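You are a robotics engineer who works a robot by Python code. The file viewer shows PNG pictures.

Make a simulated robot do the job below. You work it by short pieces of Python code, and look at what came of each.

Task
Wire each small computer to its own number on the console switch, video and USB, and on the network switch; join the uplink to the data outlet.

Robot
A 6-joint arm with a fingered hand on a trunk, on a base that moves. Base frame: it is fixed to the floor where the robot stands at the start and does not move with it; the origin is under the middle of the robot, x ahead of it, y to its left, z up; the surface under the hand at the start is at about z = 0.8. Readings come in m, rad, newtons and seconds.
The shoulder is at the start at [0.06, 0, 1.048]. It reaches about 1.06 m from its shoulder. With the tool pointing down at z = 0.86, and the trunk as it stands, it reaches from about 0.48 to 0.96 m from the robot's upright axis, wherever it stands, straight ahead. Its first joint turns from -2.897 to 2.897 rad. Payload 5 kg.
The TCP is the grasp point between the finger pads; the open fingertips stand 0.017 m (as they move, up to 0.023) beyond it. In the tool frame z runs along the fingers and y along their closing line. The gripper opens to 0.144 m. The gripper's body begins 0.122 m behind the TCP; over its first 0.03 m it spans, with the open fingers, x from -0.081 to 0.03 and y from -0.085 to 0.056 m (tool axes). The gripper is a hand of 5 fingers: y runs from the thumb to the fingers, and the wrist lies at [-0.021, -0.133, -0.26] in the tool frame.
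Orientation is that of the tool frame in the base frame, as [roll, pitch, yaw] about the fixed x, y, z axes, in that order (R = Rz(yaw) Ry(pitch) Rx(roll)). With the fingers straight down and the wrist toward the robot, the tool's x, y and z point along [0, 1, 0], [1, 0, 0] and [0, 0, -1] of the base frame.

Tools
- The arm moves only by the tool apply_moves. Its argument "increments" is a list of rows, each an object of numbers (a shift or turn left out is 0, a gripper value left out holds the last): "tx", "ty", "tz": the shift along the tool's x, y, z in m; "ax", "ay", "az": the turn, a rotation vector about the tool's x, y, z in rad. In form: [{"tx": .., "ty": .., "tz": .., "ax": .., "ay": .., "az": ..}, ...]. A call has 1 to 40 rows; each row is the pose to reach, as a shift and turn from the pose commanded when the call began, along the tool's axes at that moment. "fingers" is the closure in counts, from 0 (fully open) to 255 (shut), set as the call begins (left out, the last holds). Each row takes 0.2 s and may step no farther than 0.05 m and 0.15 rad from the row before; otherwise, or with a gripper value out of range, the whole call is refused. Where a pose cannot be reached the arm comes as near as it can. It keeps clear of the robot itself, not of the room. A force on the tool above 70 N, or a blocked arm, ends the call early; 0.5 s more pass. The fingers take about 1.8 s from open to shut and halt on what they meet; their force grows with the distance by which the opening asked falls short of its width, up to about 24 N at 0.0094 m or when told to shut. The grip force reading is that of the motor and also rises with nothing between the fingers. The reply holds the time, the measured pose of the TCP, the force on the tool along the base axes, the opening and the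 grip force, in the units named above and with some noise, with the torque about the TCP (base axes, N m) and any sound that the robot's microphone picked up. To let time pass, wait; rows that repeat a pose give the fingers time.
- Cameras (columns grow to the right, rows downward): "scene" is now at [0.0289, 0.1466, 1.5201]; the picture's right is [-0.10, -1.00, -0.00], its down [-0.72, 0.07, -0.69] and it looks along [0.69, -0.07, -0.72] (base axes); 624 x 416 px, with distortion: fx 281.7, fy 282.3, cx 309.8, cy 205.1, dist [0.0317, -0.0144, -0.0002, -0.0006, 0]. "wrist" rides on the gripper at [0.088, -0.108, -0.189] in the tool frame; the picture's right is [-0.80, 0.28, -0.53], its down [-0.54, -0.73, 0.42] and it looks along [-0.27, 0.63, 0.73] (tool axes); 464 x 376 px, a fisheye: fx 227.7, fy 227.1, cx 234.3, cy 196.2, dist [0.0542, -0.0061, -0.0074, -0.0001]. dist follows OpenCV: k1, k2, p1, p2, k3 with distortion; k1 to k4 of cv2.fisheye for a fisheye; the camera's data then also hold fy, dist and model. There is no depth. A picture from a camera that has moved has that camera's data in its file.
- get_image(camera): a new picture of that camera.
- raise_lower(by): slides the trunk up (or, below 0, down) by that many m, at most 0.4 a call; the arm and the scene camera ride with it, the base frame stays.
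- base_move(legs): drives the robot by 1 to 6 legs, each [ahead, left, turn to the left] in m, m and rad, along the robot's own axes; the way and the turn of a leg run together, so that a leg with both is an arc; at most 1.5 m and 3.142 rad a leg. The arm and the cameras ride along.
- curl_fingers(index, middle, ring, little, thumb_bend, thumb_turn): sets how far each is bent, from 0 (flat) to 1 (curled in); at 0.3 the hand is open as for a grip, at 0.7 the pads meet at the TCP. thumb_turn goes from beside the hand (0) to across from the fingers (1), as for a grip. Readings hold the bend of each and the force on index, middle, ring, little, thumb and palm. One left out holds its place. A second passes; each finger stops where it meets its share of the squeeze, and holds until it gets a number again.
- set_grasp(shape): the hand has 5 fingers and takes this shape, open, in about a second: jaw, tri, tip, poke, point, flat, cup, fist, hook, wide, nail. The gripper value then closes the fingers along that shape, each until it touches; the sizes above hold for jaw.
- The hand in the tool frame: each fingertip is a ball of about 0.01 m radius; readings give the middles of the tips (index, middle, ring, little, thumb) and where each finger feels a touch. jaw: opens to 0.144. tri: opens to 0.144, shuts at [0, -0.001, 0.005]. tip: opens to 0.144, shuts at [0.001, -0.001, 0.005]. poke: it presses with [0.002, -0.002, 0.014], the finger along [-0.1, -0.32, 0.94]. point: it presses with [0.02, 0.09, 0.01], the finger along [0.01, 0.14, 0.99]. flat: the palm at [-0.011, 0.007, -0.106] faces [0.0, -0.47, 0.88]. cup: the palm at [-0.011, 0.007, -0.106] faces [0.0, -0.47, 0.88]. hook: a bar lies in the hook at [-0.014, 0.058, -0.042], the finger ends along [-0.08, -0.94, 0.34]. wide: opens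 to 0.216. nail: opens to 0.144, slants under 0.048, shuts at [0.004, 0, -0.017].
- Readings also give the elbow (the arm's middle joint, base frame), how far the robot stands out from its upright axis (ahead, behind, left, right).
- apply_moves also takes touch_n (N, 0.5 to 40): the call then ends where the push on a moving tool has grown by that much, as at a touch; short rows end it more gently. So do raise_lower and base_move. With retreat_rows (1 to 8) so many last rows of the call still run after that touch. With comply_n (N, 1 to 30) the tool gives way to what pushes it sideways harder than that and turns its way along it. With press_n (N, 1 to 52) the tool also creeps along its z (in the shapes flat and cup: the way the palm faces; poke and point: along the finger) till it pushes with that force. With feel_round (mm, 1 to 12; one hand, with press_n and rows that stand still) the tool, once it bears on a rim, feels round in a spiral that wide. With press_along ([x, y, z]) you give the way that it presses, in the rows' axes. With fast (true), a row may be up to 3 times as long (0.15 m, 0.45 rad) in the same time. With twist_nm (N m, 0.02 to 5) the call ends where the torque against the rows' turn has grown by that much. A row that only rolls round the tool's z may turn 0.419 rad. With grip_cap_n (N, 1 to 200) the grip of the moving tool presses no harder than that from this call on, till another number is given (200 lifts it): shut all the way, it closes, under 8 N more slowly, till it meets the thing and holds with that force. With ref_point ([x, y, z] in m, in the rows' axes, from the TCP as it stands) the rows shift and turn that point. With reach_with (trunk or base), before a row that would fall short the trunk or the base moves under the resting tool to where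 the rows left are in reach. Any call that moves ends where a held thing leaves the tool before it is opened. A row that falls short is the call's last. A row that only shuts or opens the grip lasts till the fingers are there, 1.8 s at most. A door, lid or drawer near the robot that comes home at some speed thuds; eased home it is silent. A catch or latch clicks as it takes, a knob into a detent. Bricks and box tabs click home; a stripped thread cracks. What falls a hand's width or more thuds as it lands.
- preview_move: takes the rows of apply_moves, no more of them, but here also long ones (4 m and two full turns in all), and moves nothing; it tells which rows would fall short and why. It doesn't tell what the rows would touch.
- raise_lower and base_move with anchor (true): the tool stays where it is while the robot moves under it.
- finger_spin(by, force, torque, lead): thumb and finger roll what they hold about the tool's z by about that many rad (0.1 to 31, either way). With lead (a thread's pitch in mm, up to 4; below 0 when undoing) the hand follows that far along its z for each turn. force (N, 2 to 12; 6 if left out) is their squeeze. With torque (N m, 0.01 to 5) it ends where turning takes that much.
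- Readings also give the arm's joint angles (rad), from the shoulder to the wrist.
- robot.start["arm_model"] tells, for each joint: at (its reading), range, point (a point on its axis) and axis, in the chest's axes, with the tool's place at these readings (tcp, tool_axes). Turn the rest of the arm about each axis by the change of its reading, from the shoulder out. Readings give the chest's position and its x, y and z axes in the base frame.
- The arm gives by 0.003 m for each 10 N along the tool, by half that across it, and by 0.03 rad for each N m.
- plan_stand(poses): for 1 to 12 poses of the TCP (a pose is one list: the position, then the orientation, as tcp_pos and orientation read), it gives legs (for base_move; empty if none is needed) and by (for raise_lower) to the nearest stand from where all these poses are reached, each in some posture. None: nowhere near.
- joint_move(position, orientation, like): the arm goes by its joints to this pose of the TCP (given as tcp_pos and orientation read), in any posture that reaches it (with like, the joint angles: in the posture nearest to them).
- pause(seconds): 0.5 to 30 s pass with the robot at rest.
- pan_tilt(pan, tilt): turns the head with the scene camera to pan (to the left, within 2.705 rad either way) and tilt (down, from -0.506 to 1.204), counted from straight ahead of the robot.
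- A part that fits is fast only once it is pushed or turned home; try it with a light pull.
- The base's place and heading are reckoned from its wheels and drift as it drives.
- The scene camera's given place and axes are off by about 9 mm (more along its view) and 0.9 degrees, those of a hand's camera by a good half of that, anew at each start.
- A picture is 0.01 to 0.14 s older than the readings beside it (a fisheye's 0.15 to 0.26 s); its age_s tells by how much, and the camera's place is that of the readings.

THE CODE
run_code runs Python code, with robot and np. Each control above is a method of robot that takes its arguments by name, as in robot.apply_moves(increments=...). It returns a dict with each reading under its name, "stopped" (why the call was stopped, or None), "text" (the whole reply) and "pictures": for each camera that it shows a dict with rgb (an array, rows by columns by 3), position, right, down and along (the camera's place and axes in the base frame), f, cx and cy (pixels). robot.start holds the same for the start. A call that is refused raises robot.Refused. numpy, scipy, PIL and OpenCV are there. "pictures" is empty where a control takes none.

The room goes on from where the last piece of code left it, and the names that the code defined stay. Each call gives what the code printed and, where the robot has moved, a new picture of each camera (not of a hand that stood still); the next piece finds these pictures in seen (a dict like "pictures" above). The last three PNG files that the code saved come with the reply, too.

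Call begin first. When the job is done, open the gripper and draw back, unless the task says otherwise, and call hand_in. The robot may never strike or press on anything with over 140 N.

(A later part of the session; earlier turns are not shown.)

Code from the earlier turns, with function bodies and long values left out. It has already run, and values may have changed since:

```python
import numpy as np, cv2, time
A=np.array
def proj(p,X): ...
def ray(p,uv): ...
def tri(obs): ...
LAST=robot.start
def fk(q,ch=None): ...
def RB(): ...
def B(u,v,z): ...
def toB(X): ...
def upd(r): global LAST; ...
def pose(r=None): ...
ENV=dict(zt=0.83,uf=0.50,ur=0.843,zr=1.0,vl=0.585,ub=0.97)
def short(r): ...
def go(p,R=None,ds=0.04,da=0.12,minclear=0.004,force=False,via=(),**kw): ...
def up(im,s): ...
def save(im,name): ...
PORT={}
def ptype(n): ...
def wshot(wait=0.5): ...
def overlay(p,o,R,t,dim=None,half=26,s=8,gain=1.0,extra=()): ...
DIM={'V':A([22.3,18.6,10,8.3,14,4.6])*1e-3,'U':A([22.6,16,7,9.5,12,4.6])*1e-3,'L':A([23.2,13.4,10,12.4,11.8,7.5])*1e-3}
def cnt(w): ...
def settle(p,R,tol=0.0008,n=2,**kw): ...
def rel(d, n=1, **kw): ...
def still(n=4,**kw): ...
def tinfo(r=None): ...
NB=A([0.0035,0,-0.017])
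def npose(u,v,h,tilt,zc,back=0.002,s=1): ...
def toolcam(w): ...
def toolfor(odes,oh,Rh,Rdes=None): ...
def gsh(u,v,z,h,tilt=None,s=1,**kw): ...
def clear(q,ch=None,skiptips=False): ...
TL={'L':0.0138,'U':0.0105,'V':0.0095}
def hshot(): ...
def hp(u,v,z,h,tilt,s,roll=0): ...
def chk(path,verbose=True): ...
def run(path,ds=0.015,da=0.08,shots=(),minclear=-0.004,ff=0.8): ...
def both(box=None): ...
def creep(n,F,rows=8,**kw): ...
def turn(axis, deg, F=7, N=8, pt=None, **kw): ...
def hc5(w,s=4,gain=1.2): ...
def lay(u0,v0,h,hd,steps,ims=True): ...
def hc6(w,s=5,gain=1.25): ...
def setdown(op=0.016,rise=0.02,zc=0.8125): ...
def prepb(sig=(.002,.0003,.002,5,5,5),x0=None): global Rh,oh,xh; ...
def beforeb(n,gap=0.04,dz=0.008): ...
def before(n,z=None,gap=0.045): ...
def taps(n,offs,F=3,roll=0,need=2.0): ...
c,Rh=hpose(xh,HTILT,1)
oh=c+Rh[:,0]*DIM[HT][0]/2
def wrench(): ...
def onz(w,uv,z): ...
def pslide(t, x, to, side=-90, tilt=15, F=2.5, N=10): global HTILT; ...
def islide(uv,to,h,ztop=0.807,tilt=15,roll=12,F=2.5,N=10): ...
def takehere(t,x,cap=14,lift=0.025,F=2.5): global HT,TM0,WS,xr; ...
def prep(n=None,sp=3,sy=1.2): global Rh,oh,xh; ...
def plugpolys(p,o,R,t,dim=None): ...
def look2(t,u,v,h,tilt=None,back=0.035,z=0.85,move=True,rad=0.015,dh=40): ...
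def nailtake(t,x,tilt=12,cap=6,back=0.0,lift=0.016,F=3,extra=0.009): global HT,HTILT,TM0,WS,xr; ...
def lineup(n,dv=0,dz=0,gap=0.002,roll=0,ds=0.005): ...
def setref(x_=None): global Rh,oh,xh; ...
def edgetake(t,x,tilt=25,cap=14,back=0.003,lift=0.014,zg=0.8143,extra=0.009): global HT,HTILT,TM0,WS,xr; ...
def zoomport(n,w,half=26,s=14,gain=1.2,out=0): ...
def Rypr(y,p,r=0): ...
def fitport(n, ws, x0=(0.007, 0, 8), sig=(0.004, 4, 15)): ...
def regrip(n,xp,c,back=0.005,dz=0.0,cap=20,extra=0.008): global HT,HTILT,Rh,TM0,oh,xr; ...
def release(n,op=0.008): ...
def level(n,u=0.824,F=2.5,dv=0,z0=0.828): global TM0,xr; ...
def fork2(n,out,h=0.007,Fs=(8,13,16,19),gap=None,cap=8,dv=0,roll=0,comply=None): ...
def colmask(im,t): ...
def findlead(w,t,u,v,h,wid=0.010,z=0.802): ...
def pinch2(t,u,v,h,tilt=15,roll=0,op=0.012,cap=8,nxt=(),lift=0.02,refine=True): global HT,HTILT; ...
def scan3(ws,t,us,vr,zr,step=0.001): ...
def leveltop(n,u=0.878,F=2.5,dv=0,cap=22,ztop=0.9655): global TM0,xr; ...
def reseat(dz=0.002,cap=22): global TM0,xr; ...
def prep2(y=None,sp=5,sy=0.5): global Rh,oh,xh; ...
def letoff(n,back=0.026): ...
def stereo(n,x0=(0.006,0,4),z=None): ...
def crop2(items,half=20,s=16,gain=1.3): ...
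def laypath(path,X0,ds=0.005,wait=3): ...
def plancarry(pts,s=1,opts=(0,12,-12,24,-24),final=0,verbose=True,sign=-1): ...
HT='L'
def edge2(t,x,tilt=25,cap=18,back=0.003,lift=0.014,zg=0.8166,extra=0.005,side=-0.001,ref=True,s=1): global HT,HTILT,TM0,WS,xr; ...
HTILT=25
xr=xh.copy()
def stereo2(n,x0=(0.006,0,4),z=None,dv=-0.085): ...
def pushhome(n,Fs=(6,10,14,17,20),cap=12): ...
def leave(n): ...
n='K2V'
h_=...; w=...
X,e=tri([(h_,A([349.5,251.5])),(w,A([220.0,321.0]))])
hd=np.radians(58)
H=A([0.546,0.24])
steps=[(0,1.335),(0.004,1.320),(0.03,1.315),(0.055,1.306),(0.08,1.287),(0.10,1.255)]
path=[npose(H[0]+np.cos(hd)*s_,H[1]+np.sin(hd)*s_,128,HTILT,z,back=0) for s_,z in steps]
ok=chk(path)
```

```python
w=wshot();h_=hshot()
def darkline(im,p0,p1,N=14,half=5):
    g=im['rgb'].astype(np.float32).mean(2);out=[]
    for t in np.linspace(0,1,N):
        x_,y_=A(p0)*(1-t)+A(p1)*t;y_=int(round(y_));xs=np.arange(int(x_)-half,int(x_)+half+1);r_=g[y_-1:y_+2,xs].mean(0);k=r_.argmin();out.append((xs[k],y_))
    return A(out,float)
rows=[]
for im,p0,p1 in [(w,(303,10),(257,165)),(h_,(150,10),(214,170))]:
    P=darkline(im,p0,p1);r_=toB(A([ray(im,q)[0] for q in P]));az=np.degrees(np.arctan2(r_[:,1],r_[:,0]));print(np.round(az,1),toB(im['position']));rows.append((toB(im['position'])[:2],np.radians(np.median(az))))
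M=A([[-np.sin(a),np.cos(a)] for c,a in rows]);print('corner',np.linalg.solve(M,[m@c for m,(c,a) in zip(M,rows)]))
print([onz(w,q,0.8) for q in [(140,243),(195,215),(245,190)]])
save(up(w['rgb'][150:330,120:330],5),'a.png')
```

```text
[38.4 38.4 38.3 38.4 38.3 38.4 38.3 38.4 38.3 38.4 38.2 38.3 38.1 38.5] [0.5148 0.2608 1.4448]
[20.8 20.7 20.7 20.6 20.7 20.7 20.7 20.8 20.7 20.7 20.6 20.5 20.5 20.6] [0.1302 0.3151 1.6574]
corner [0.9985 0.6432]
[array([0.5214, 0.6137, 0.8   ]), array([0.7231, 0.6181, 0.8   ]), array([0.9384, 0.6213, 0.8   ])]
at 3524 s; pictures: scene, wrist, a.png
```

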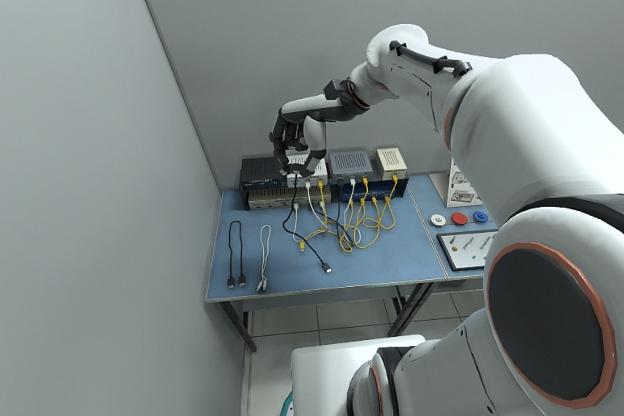

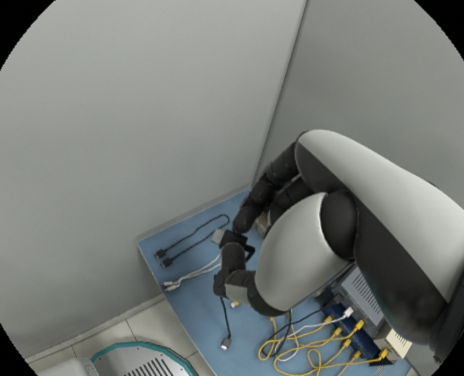

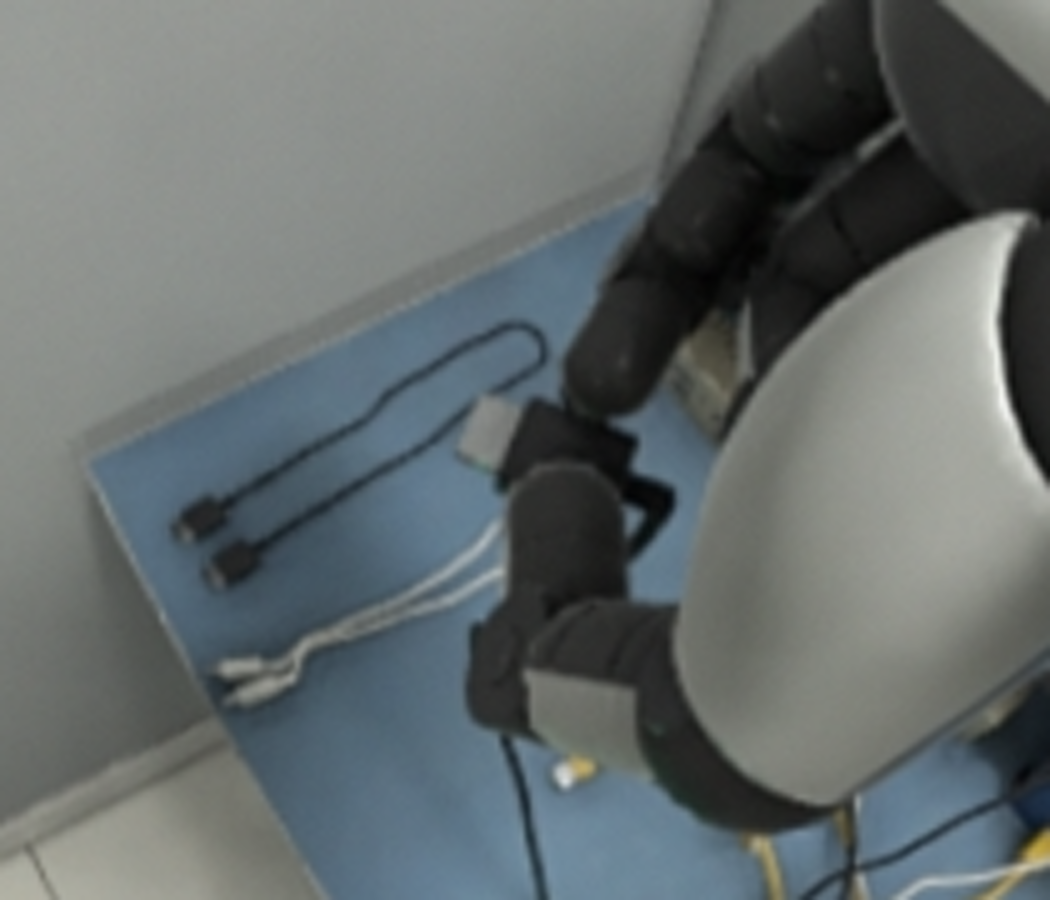

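```python
print([onz(w,q,0.0) for q in [(120,321.6),(165.6,298.4)]])
ENV['vl']=0.637;ENV['ub']=0.99
path=plancarry([(0.63,0.355,1.15,120),(0.66,0.375,1.04,105),(0.69,0.385,0.96,70),(0.73,0.39,0.91,35),(0.78,0.39,0.87,5),(0.805,0.388,0.845,0)]);ok=path and chk(path)
if ok: run(path,ds=0.01,da=0.05,shots=(1,3,5));print(LAST['joint angles'])
```

```text
[array([0.186 , 0.6282, 0.    ]), array([0.5068, 0.6231, 0.    ])]
plan 1.02 [-0.6   0.99  0.    1.45  2.56 -1.23  0.15]
True [-0.6   0.99  0.    1.45  2.56 -1.23  0.15] (0.052316683861427536, 'rack', 1) 0.3 every row is in reach

0 B[0.6294 0.3567 1.133 ] F[ 0.8 -0.1  0.3] w0.0108 ff9.0 st=None  8.6 []
1 B[0.6586 0.3805 1.0225] F[ 0.4 -0.5 -0.8] w0.0108 ff9.1 st=None  8.7 []
2 B[0.6911 0.3918 0.9459] F[-0.5 -0.7  0.2] w0.0102 ff9.0 st=None  8.9 []
3 B[0.7364 0.3924 0.8926] F[-0.3 -0.6  0.3] w0.0102 ff8.7 st=None  9.9 []
4 B[0.7841 0.3906 0.8536] F[0.2 0.1 0.3] w0.0109 ff9.3 st=None  9.2 []
5 B[0.8086 0.3864 0.8271] F[1.6 0.3 0.2] w0.0110 ff9.1 st=None  9.1 []
[-0.6, 0.983, 0.0, 1.457, 2.559, -1.225, 0.161]
at 3542 s; pictures: scene, wrist, a.png
```

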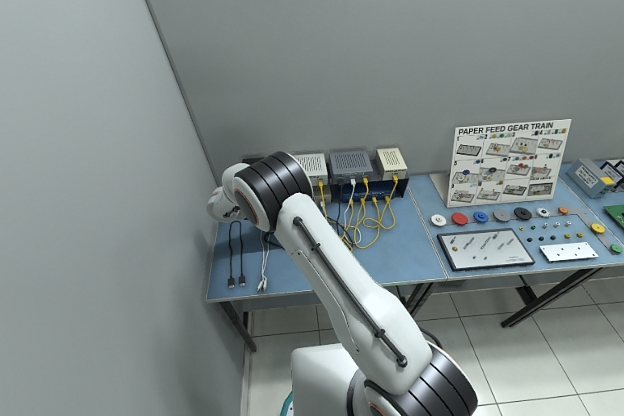

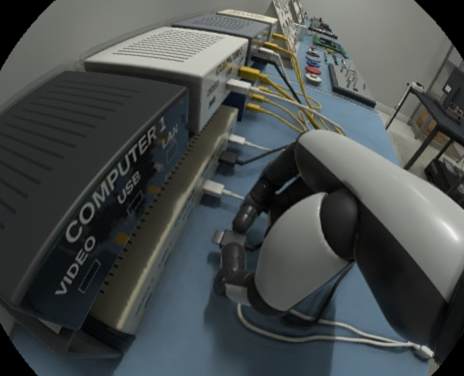

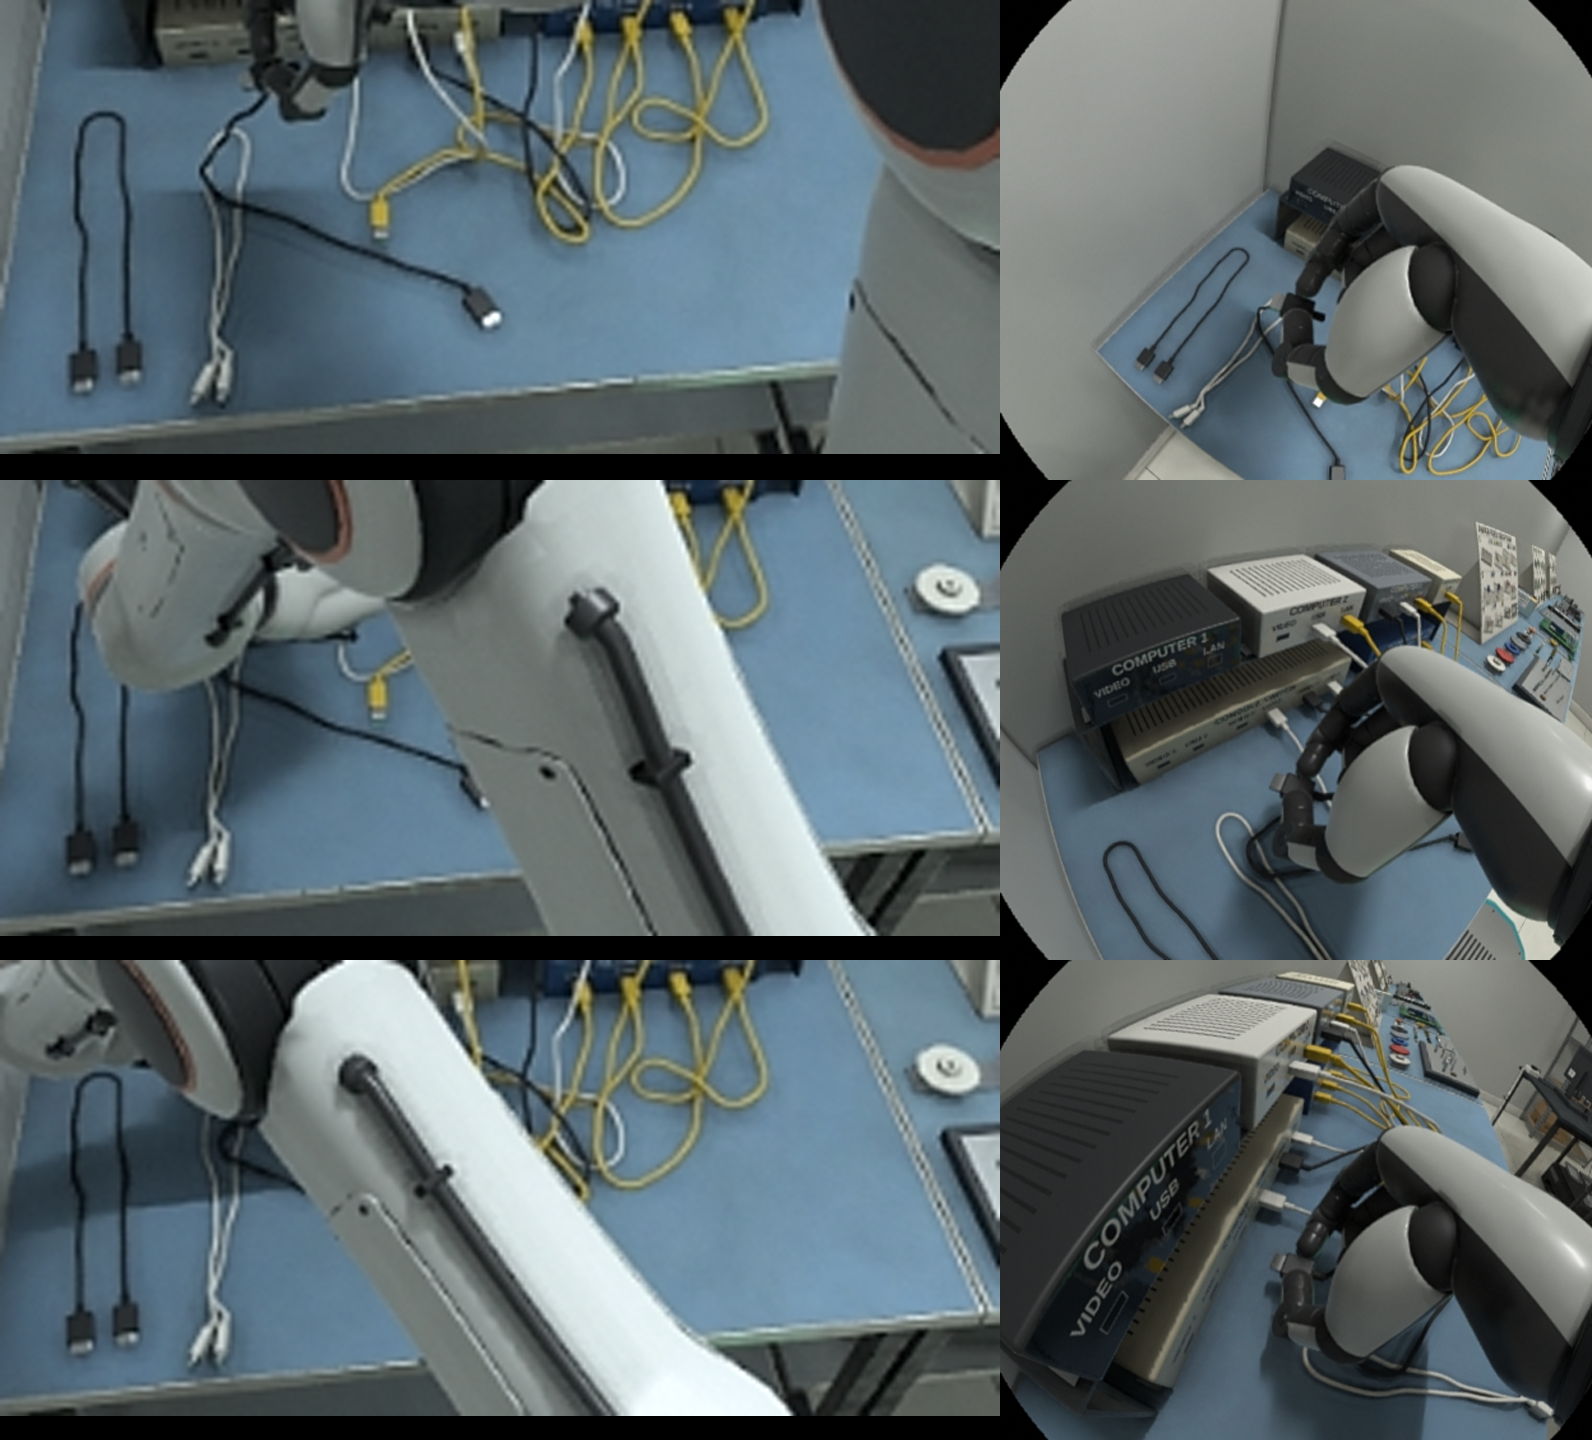

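```python
h_=hshot();q=A(LAST['joint angles']);p_,R_,pts,axs=fk(q);print(np.round(toB(pts),3));print(np.round(toB(axs),2))
im=up(h_['rgb'][150:250,190:290],9)
for k in (3,4,5):
    c_=proj(h_,pts[k][None])[0];cc=tuple(((c_-[190,150]+0.5)*9).astype(int).tolist());d_=(pts[k]-h_['position'])@h_['along'];cv2.circle(im,cc,4,(255,0,0),-1);cv2.circle(im,cc,int(0.05/d_*282*9),(255,0,0),1);cv2.putText(im,str(k),cc,0,0.7,(255,0,0))
save(im,'b.png');hwall=(h_,q.copy(),pts.copy(),axs.copy())
setref([xr[0],xr[1],xr[2],xr[3],0,0]);im=level(n,dv=0.022,u=0.822);save(im,'a.png')
```

```text
[[0.18  0.167 1.007]
 [0.181 0.168 1.179]
 [0.438 0.351 1.342]
 [0.532 0.417 1.266]
 [0.678 0.521 1.053]
 [0.702 0.479 1.002]]
[[-0.   -0.   -1.  ]
 [-0.58  0.82 -0.  ]
 [-0.58  0.82 -0.  ]
 [ 0.53  0.37 -0.77]
 [ 0.98 -0.19 -0.08]
 [ 0.34 -0.6  -0.72]]
zc 0.8170 ff[9.5, 0.0, 0.1, 0.0, 9.5, 0.0] tipI[0.0052, 0.0168, -0.0153] tipT[0.0046, -0.0182, -0.017] touchI[-0.0005, 0.0085, -0.007] touchT[-0.0018, -0.0109, -0.0067] 0.0105
flatref [ 0.0021 -0.0012 -0.005  -2.1508 -0.28   -0.0819]
hand [ 0.0021 -0.0014 -0.0049  0.1191  1.4947  0.1396] ref [ 0.0021 -0.0012 -0.005  -2.1508 -0.28   -0.0819] w 0.0103 ff[8.8, 0.0, 0.1, 0.0, 8.5, 0.0] tipI[0.004, 0.0162, -0.0149] tipT[0.0032, -0.0194, -0.0171] touchI[-0.0021, 0.0096, -0.0072] touchT[-0.0018, -0.011, -0.0071]
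at 3551 s; pictures: scene, wrist, b.png, a.png
```

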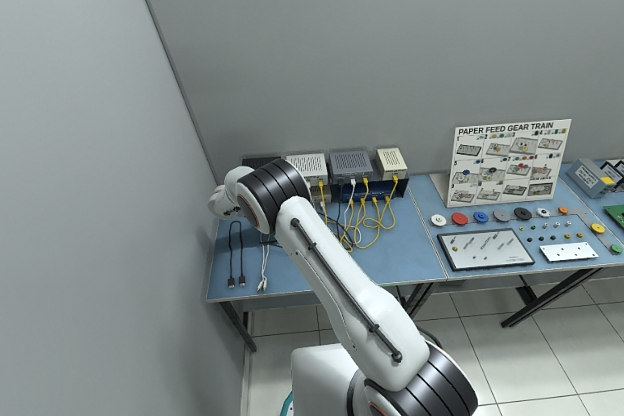

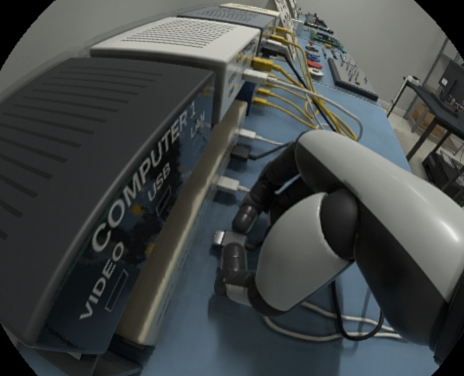

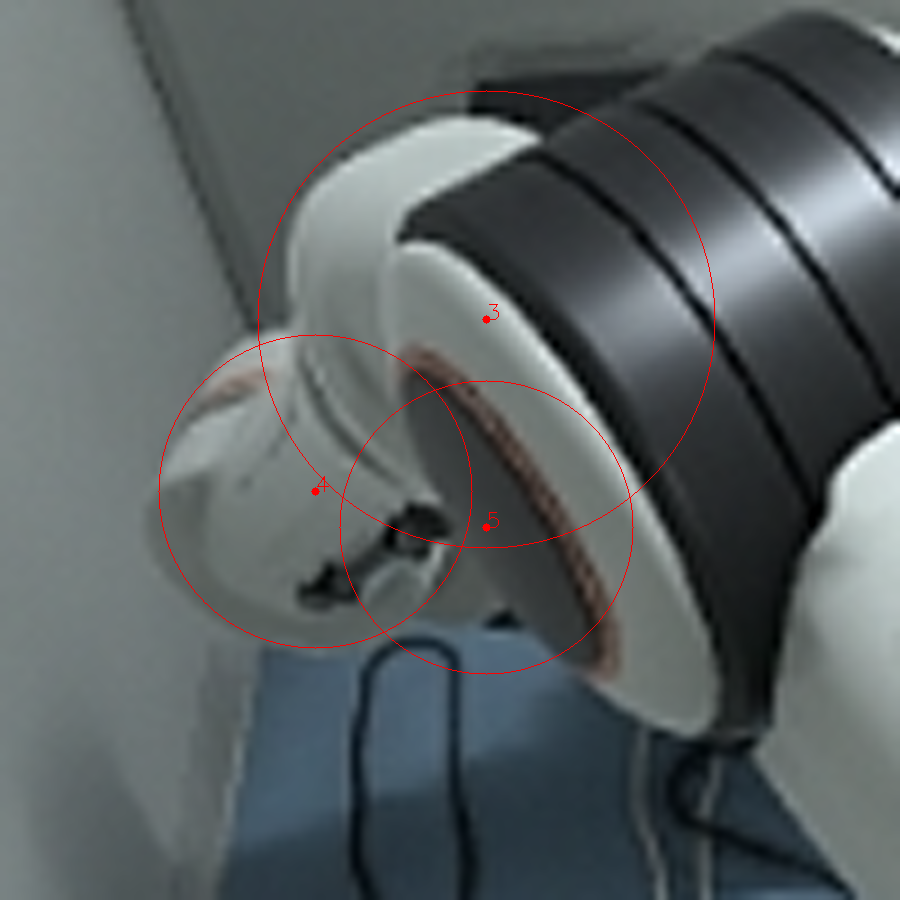

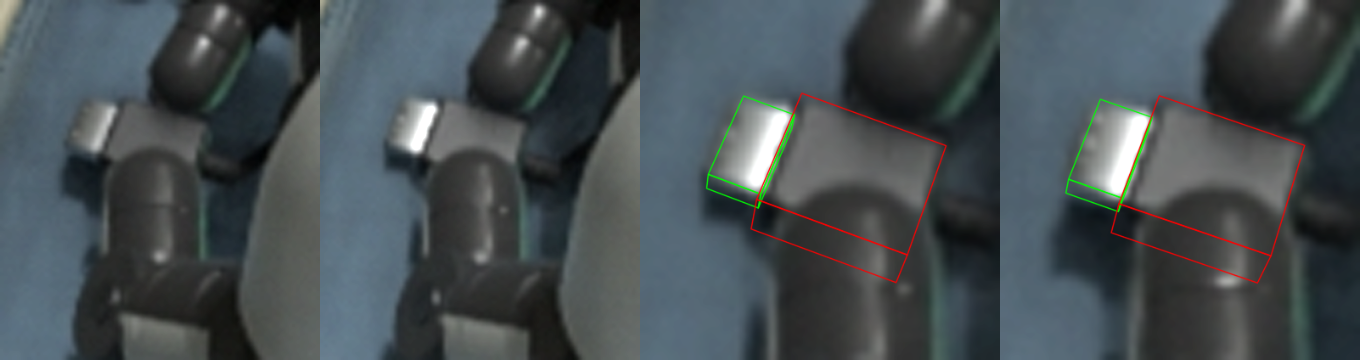

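```python
xr=A([0.0021,-0.0013,-0.0049,-1.0,0,0]);setref(xr)
p,R=toolfor(PORT[n]+B(-TL[HT]-0.014,0.004,0.002),oh,Rh);go(p,R,ds=0.005,minclear=-0.004);im=prep2()
lineup(n,0,0,roll=-1);d,w,r=creep(n,3,rows=12);save(np.hstack([im,cv2.resize(zoomport(n,w,out=TL[HT]-d[0]/1000,s=10),im.shape[:2])]),'a.png')
```

```text
hand [ 0.0024 -0.0013 -0.0039 -1.2382 10.619   0.1267] ref [ 0.0021 -0.0013 -0.0049 -1.      0.      0.    ] w 0.0108 ff[8.6, 0.0, 0.0, 0.0, 8.5, 0.1] tipI[0.004, 0.0162, -0.0149] tipT[0.004, -0.0195, -0.0175] touchI[-0.0016, 0.0084, -0.0067] touchT[-0.0016, -0.0109, -0.0067]
align corr mm [ 2.6 -0.   1.1]
creep 3 N depth [ 2.6 -0.  -0.2] F [-3.7  0.4  0.6] ff[17.8, 0.0, 0.0, 0.0, 18.1, 0.0] tipI[0.004, 0.0162, -0.0149] tipT[0.003, -0.0182, -0.0174] touchI[-0.0019, 0.0087, -0.0077] touchT[-0.0021, -0.011, -0.0065] []
at 3561 s; pictures: scene, wrist, a.png
```

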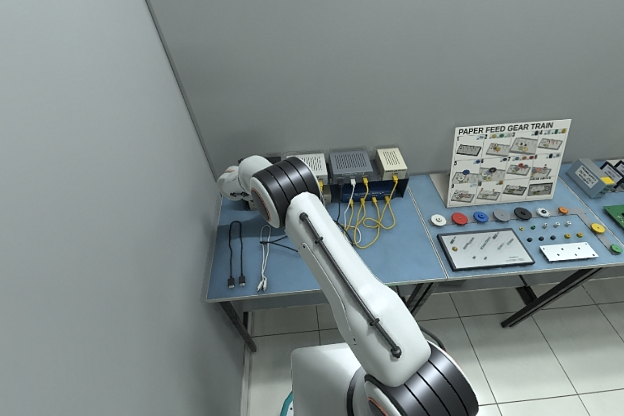

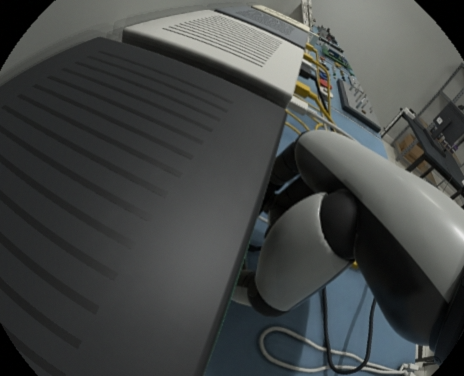

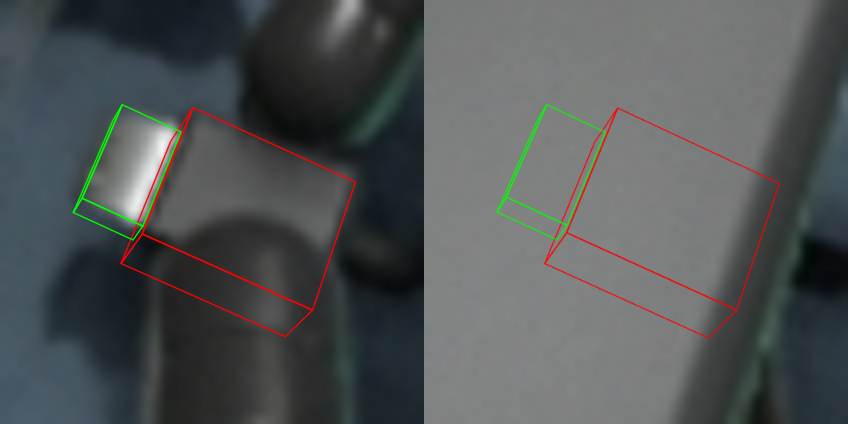

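```python
print(clear(A(LAST['joint angles']),skiptips=True))
d,w1,r=turn(0,-2,4.5);d,w2,r=turn(0,2.5,5.5);print(LAST['torque'],LAST['finger forces'])
```

```text
(0.009260306005584383, 'rack', 1)
turn 0 -2 depth [3.  0.1 0.2] F [-5.4  0.8  0.8] ff[17.8, 0.1, 0.0, 0.1, 18.5, 0.0] tipI[0.004, 0.0162, -0.0149] tipT[0.003, -0.0182, -0.0174] touchI[-0.0021, 0.0084, -0.008] touchT[-0.0017, -0.0114, -0.0055] []
turn 0 2.5 depth [1.3 0.8 0.5] F [-6.3  0.8  1.7] ff[16.6, 0.0, 0.0, 0.0, 17.5, 0.1] tipI[0.005, 0.0164, -0.0149] tipT[0.0035, -0.0179, -0.0171] touchI[0.0001, 0.0098, -0.0068] touchT[-0.0007, -0.0094, -0.0065] []
[0.01, -0.03, -0.02] [16.6, 0.0, 0.0, 0.0, 17.5, 0.1]
at 3567 s; pictures: scene, wrist
```

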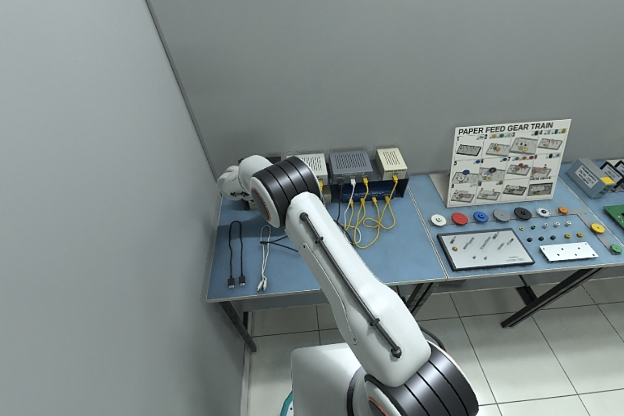

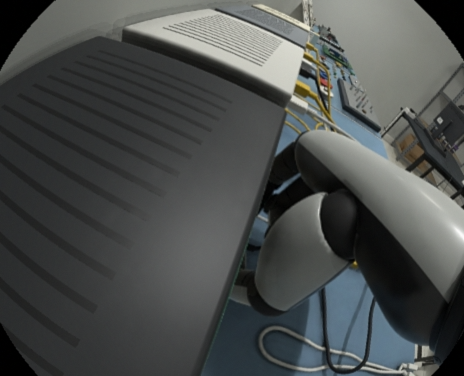

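```python
rel([-0.02,0,0.002],n=6);gsh(0.815,0.38,0.835,0,tilt=25,ds=0.004,da=0.04,minclear=-0.004);im0=prep2()
xr[3]=0;im=level(n,dv=0.022,u=0.822);save(np.hstack([cv2.resize(im0,(360,360)),im]),'a.png')
```

```text
hand [ 0.0027 -0.0013 -0.0046 -1.2436 12.1266  0.1781] ref [ 0.0021 -0.0013 -0.0049 -1.      0.      0.    ] w 0.0103 ff[9.4, 0.1, 0.0, 0.0, 9.1, 0.0] tipI[0.0034, 0.0157, -0.0155] tipT[0.0035, -0.0179, -0.0171] touchI[-0.0011, 0.0101, -0.0071] touchT[-0.0004, -0.0095, -0.0062]
zc 0.8173 ff[10.2, 0.1, 0.0, 0.0, 10.3, 0.1] tipI[0.0052, 0.0158, -0.0158] tipT[0.0044, -0.019, -0.0176] touchI[-0.0006, 0.0098, -0.0078] touchT[-0.0016, -0.0109, -0.0071] 0.0113
flatref [ 0.0025 -0.0016 -0.0053 -2.6599 -0.1719 -0.182 ]
hand [ 0.0022 -0.0016 -0.0055 -0.5703  1.246   0.2317] ref [ 0.0025 -0.0016 -0.0053 -2.6599 -0.1719 -0.182 ] w 0.0104 ff[8.4, 0.0, 0.1, 0.0, 8.4, 0.0] tipI[0.0038, 0.0159, -0.0153] tipT[0.0037, -0.0192, -0.0174] touchI[-0.002, 0.0095, -0.0074] touchT[-0.0019, -0.0107, -0.0063]
at 3579 s; pictures: scene, wrist, a.png
```

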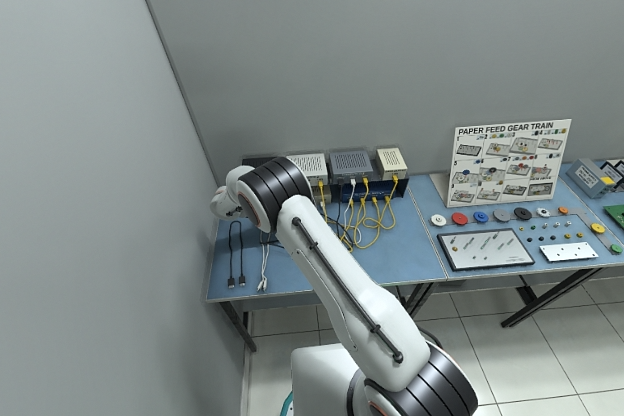

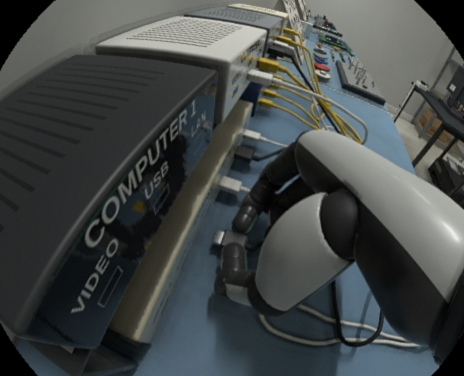

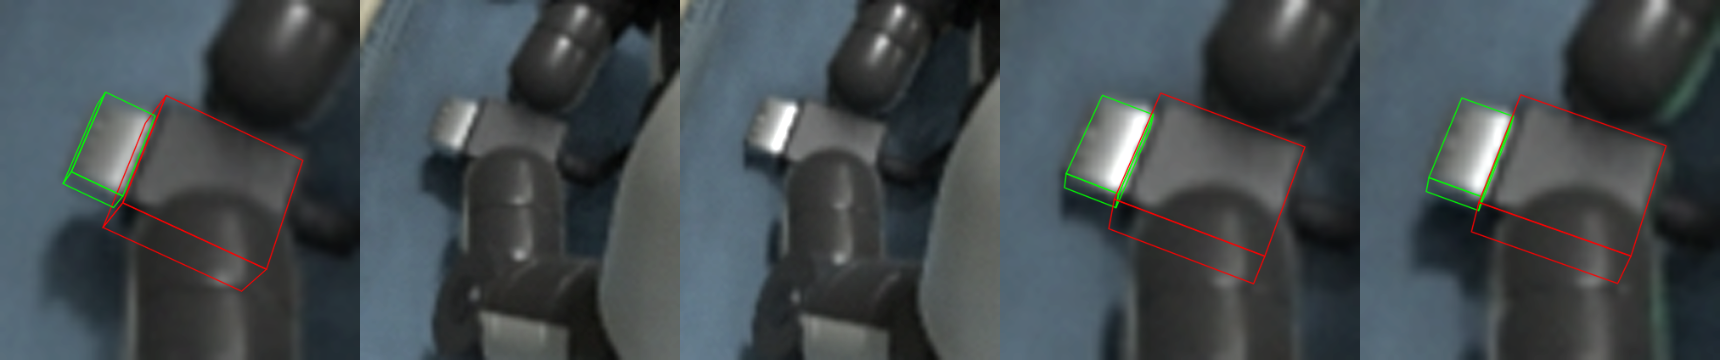

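```python
xr=A([0.0023,-0.0015,-0.0053,-1.2,0.8,0]);setref(xr)
p,R=toolfor(PORT[n]+B(-TL[HT]-0.014,0.004,0.002),oh,Rh);go(p,R,ds=0.005,minclear=-0.004);im=overlay(toolcam(wshot()),oh,Rh,HT,gain=1.3)
lineup(n,0,0,roll=-1);d,w,r=creep(n,3,rows=12);save(np.hstack([im,cv2.resize(zoomport(n,w,out=TL[HT]-d[0]/1000,s=10),im.shape[:2])]),'a.png')
```

```text
align corr mm [ 2.5 -0.6 -0.7]
creep 3 N depth [ 0.9 -0.4  0.5] F [-2.5 -0.3  0.4] ff[18.3, 0.1, 0.1, 0.0, 17.5, 0.0] tipI[0.0038, 0.0159, -0.0153] tipT[0.0037, -0.0194, -0.0175] touchI[-0.0016, 0.0092, -0.007] touchT[-0.0017, -0.0113, -0.0066] []
at 3588 s; pictures: scene, wrist, a.png
```

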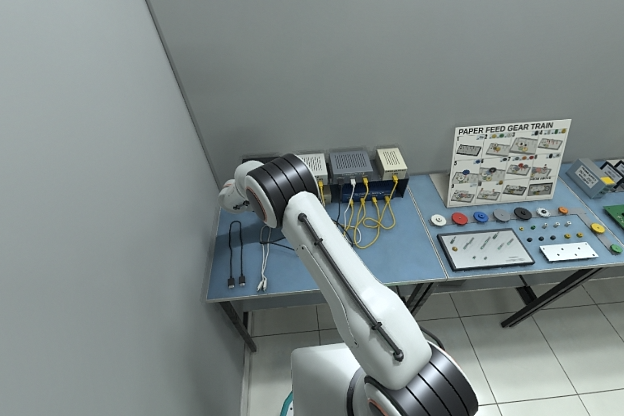

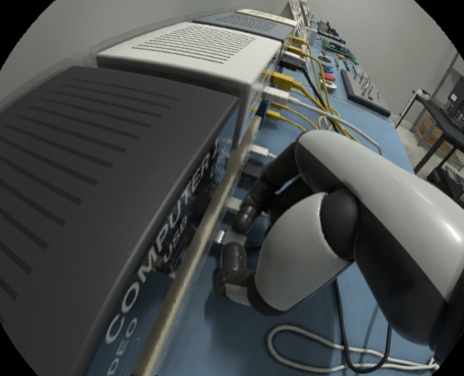

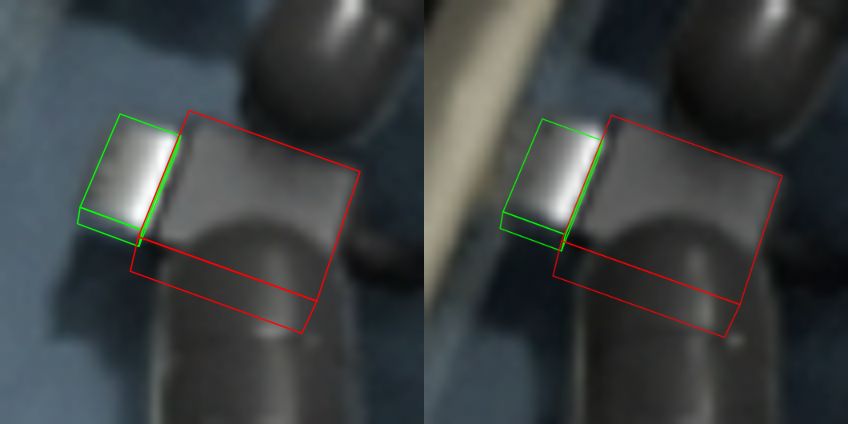

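```python
def taps2(n,offs,F=3,roll=-1,need=2.0):
    for dv,dz in offs:
        rel([-0.004,0,0],n=3);lineup(n,dv,dz,roll=roll);d,w,r=creep(n,F,rows=11)
        if d[0]>need: return True,w,d
    return False,w,d
ok,w,d=taps2(n,[(0.5,-0.8),(1.2,0.0),(0,-1.5)]);print(ok);save(zoomport(n,w,out=TL[HT]-d[0]/1000,s=10),'a.png')
```

```text
align corr mm [ 2.1 -0.1 -0.5]
creep 3 N depth [ 3.2  0.3 -0.6] F [-2.  -1.3  0.4] ff[19.8, 0.0, 0.0, 0.1, 18.2, 0.0] tipI[0.0038, 0.0159, -0.0153] tipT[0.0027, -0.0182, -0.0172] touchI[-0.0013, 0.0093, -0.0071] touchT[-0.0016, -0.0096, -0.0057] []
True
at 3596 s; pictures: scene, wrist, a.png
```

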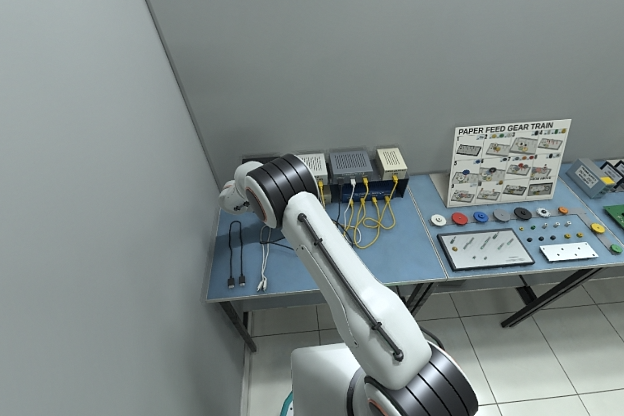

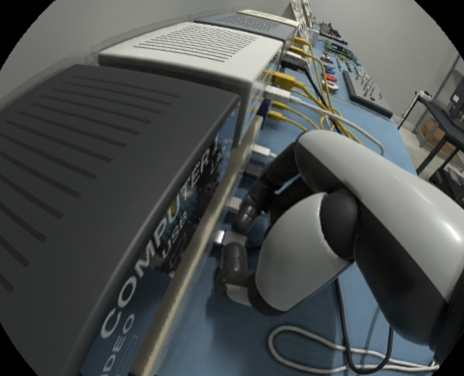

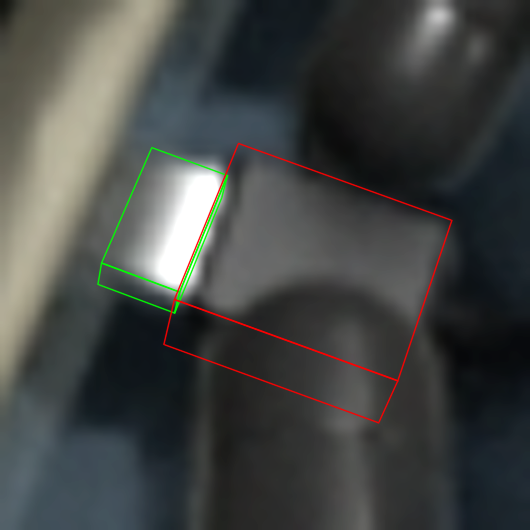

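```python
d,w1,r=turn(0,-2,5);d,w2,r=turn(0,3,6.5);d,w3,r=turn(0,-1.5,8);xp,c,im=fitport(n,[w3],x0=(0.005,0,0),sig=(.004,2,3))
save(np.hstack([zoomport(n,w2,out=xp[0],s=9)[:470,:470],im[:470,:470]]),'a.png')
```

```text
turn 0 -2 depth [ 3.4  0.2 -0.7] F [-3.4 -1.6  0.2] ff[20.1, 0.0, 0.1, 0.0, 18.3, 0.0] tipI[0.0038, 0.0159, -0.0153] tipT[0.0027, -0.0182, -0.0172] touchI[-0.0007, 0.0091, -0.0066] touchT[-0.0033, -0.0098, -0.0064] []
turn 0 3 depth [ 3.5  0.7 -1.3] F [-6.4 -0.4  1.2] ff[20.3, 0.1, 0.0, 0.1, 18.6, 0.0] tipI[0.0038, 0.0159, -0.0153] tipT[0.0032, -0.0198, -0.0168] touchI[-0.0016, 0.0089, -0.0071] touchT[-0.0017, -0.0113, -0.0049] []
turn 0 -1.5 depth [ 3.9  0.5 -1.5] F [-8.2 -0.5  0.9] ff[20.5, 0.0, 0.0, 0.0, 18.7, 0.0] tipI[0.0038, 0.0159, -0.0153] tipT[0.0031, -0.018, -0.0164] touchI[-0.001, 0.0092, -0.0078] touchT[-0.002, -0.0112, -0.0061] []
out 5.5 yaw -0.9 pitch 6.0 [0.1 0.6 1.1] centre [0.846  0.3647 0.8177]
at 3605 s; pictures: scene, wrist, a.png
```

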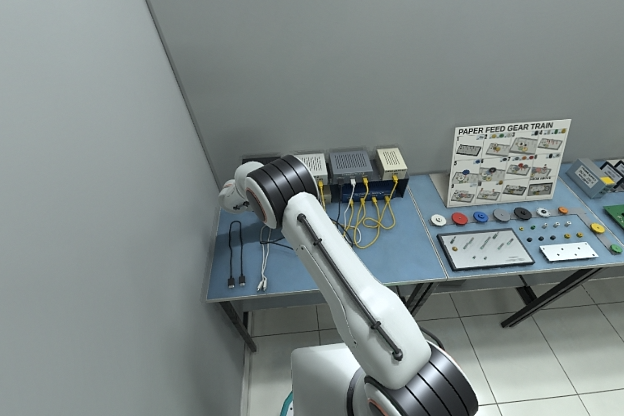

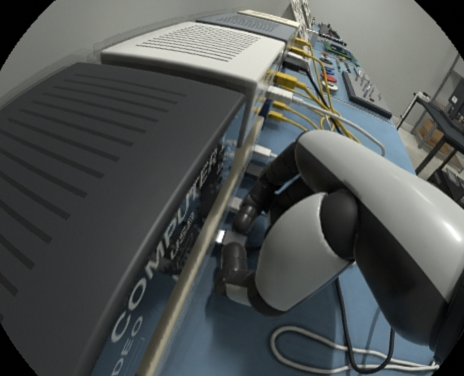

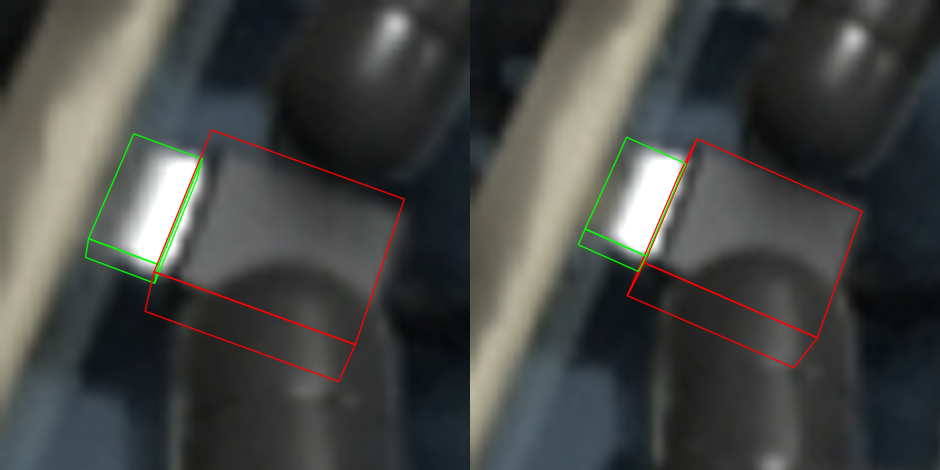

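```python
rel([0,-0.0004,0.0014],n=2);d,w2,r=turn(0,1.2,7,N=5);d,w3,r=turn(0,-1.2,8,N=5);xp,c,im=fitport(n,[w3],x0=(0.005,0,0),sig=(.004,2,3))
if d[0]>3.7:
    xp,c,im0=letoff(n,back=0.03);xp,c,im,ws=stereo2(n,z=0.885,dv=-0.05);im=np.hstack([im0,im])
save(im,'a.png')
```

```text
turn 0 1.2 depth [4.4 1.1 0.1] F [-8.   1.4  0.1] ff[17.9, 0.0, 0.0, 0.0, 18.6, 0.0] tipI[0.0038, 0.0159, -0.0153] tipT[0.004, -0.0186, -0.0176] touchI[-0.0012, 0.0092, -0.0071] touchT[-0.0023, -0.0113, -0.0058] []
turn 0 -1.2 depth [5.6 0.7 1. ] F [-7.9  0.6  1.5] ff[19.0, 0.1, 0.1, 0.1, 17.8, 0.0] tipI[0.0041, 0.0155, -0.0154] tipT[0.0044, -0.0189, -0.0168] touchI[-0.0006, 0.009, -0.0076] touchT[-0.0002, -0.0104, -0.0058] []
out 4.6 yaw -0.8 pitch 0.9 [0.1 0.6 1.1] centre [0.8468 0.3647 0.8193]
F [-0.9  0.2  0.6]
B[0.847  0.3635 0.8196] F[-0.1  0.2 -0.3] w0.0177 ff0.1 st=None  ff[0.0, 0.0, 0.0, 0.0, 0.0, 0.0] tipI[0.004, 0.0203, -0.0147] tipT[0.0043, -0.0198, -0.0182] touchINone touchTNone
out 6.7 yaw 1.9 pitch 1.0 [0.1 0.3 0.5] centre [0.8447 0.3638 0.8192]
out 6.2 yaw 1.2 pitch -0.6 [0.1 0.2 0.4] centre [0.8452 0.364  0.8198]
out 6.3 yaw 0.9 pitch -1.5 [0.1 0.2 0.4] centre [0.8451 0.3642 0.8201]
at 3621 s; pictures: scene, wrist, a.png
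```

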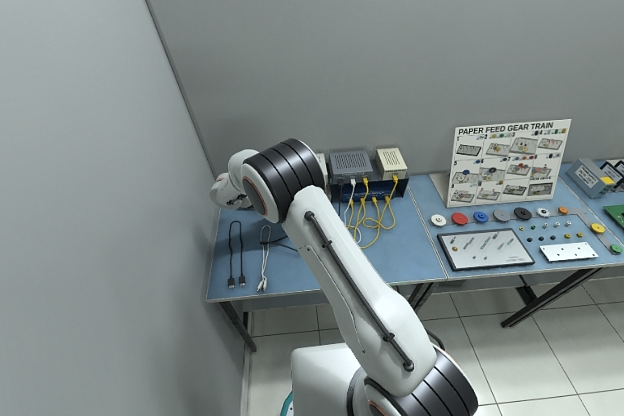

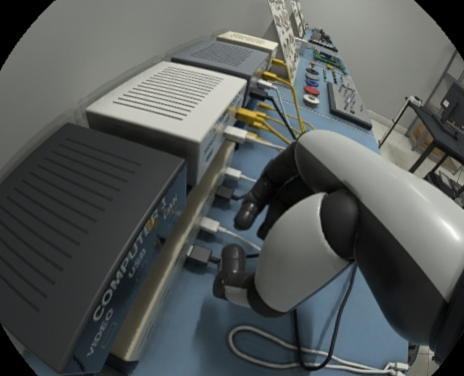

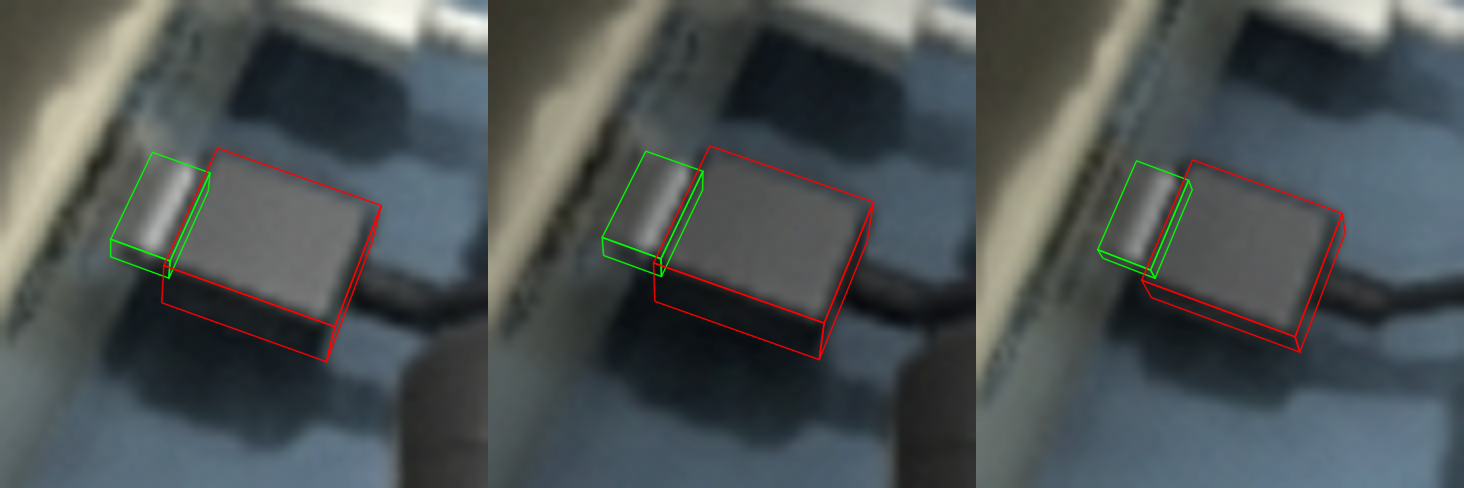

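```python
def fork3(n,out,h=0.0045,dv=0.0,roll=-3,hd=-2,tilt=26,Fs=(5,10,14,17,20),cap=10,op=0.011):
    t=ptype(n);b=toB(PORT[n]);ub=0.8625-out-DIM[t][0]-0.0135
    X=toB(pose()[0]+pose()[1]@NB)
    p,R=hp(ub,b[1]-0.0005+dv,max(X[2]-0.02,b[2]+0.025),hd,tilt,1,roll);go(p,R,ds=0.006,minclear=-0.004,fingers=cnt(op),grip_cap_n=200);settle(p,R)
    p,R=hp(ub,b[1]-0.0005+dv,b[2]+h,hd,tilt,1,roll);go(p,R,ds=0.004,minclear=-0.004);settle(p,R);print('at',np.round((toB(pose()[0]+pose()[1]@NB)-[ub,b[1],b[2]])*1000,1),short(LAST))
    ims=[zoomport(n,wshot(),s=6,out=out)]
    r=still(6,fingers=255,grip_cap_n=cap);print('boot',short(r),tinfo());ims.append(zoomport(n,wshot(),s=6,out=out))
    if r['finger forces'][0]<2: print('missed the boot');return False,np.hstack(ims)
    got,im=pushhome(n,Fs=Fs,cap=cap);H=ims[0].shape[0];ims.append(im[:,-H:])
    if got: ims.append(cv2.resize(leave(n),(H,H)))
    return got,np.hstack(ims)
got,im=fork3(n,0.006,h=0.0048);print(got);save(im,'a.png')
```

```text
at [ 0.3 -1.3  4.3] B[0.8253 0.3622 0.8071] F[-0.5 -0.   1.2] w0.0106 ff0.0 st=None 
boot B[0.825  0.3625 0.8071] F[-0.9  0.6  0.4] w0.0000 ff4.8 st=None  ff[2.1, 0.0, 0.0, 0.1, 2.7, 0.0] tipI[0.0045, 0.0085, -0.0164] tipT[0.0029, -0.0135, -0.0179] touchI[0.0044, 0.0008, -0.0109] touchT[0.0046, -0.0048, -0.0127]
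5 ball-rear -18.6 dv -1.6 dz 3.8 [-3.4 -0.2  0.2] ff[2.7, 0.0, 0.1, 0.1, 3.8, 0.0] tipI[0.0045, 0.0085, -0.0164] tipT[0.0019, -0.0135, -0.0181] touchI[0.0041, 0.0022, -0.0115] touchT[0.0038, -0.0052, -0.013] []
10 ball-rear -16.2 dv -1.5 dz 3.3 [-7.8 -0.5  0.3] ff[10.1, 0.0, 0.1, 0.0, 2.6, 0.0] tipI[0.0045, 0.0085, -0.0164] tipT[0.0025, -0.0119, -0.018] touchI[0.0093, 0.0041, -0.0089] touchT[0.0022, -0.0044, -0.0124] []
14 ball-rear -14.8 dv -1.8 dz 3.6 [-12.6  -1.5   0.1] ff[13.2, 0.0, 0.0, 0.0, 3.3, 0.0] tipI[0.0045, 0.0085, -0.0164] tipT[0.0025, -0.0119, -0.018] touchI[0.0089, 0.0036, -0.0083] touchT[0.004, -0.0048, -0.0112] []
17 ball-rear -13.2 dv -1.4 dz 3.5 [-13.2  -1.7  -0.2] ff[14.8, 0.0, 0.0, 0.0, 3.8, 0.0] tipI[0.0045, 0.0085, -0.0164] tipT[0.0025, -0.0119, -0.018] touchI[0.008, 0.0044, -0.0079] touchT[0.0047, -0.0049, -0.0107] ['heard: snap']
ball-rear -13.2 []
out 1.4 yaw 0.4 pitch -1.3 [0.1 0.5 0.8] centre [0.85   0.3643 0.8199]
True
at 3643 s; pictures: scene, wrist, a.png
```

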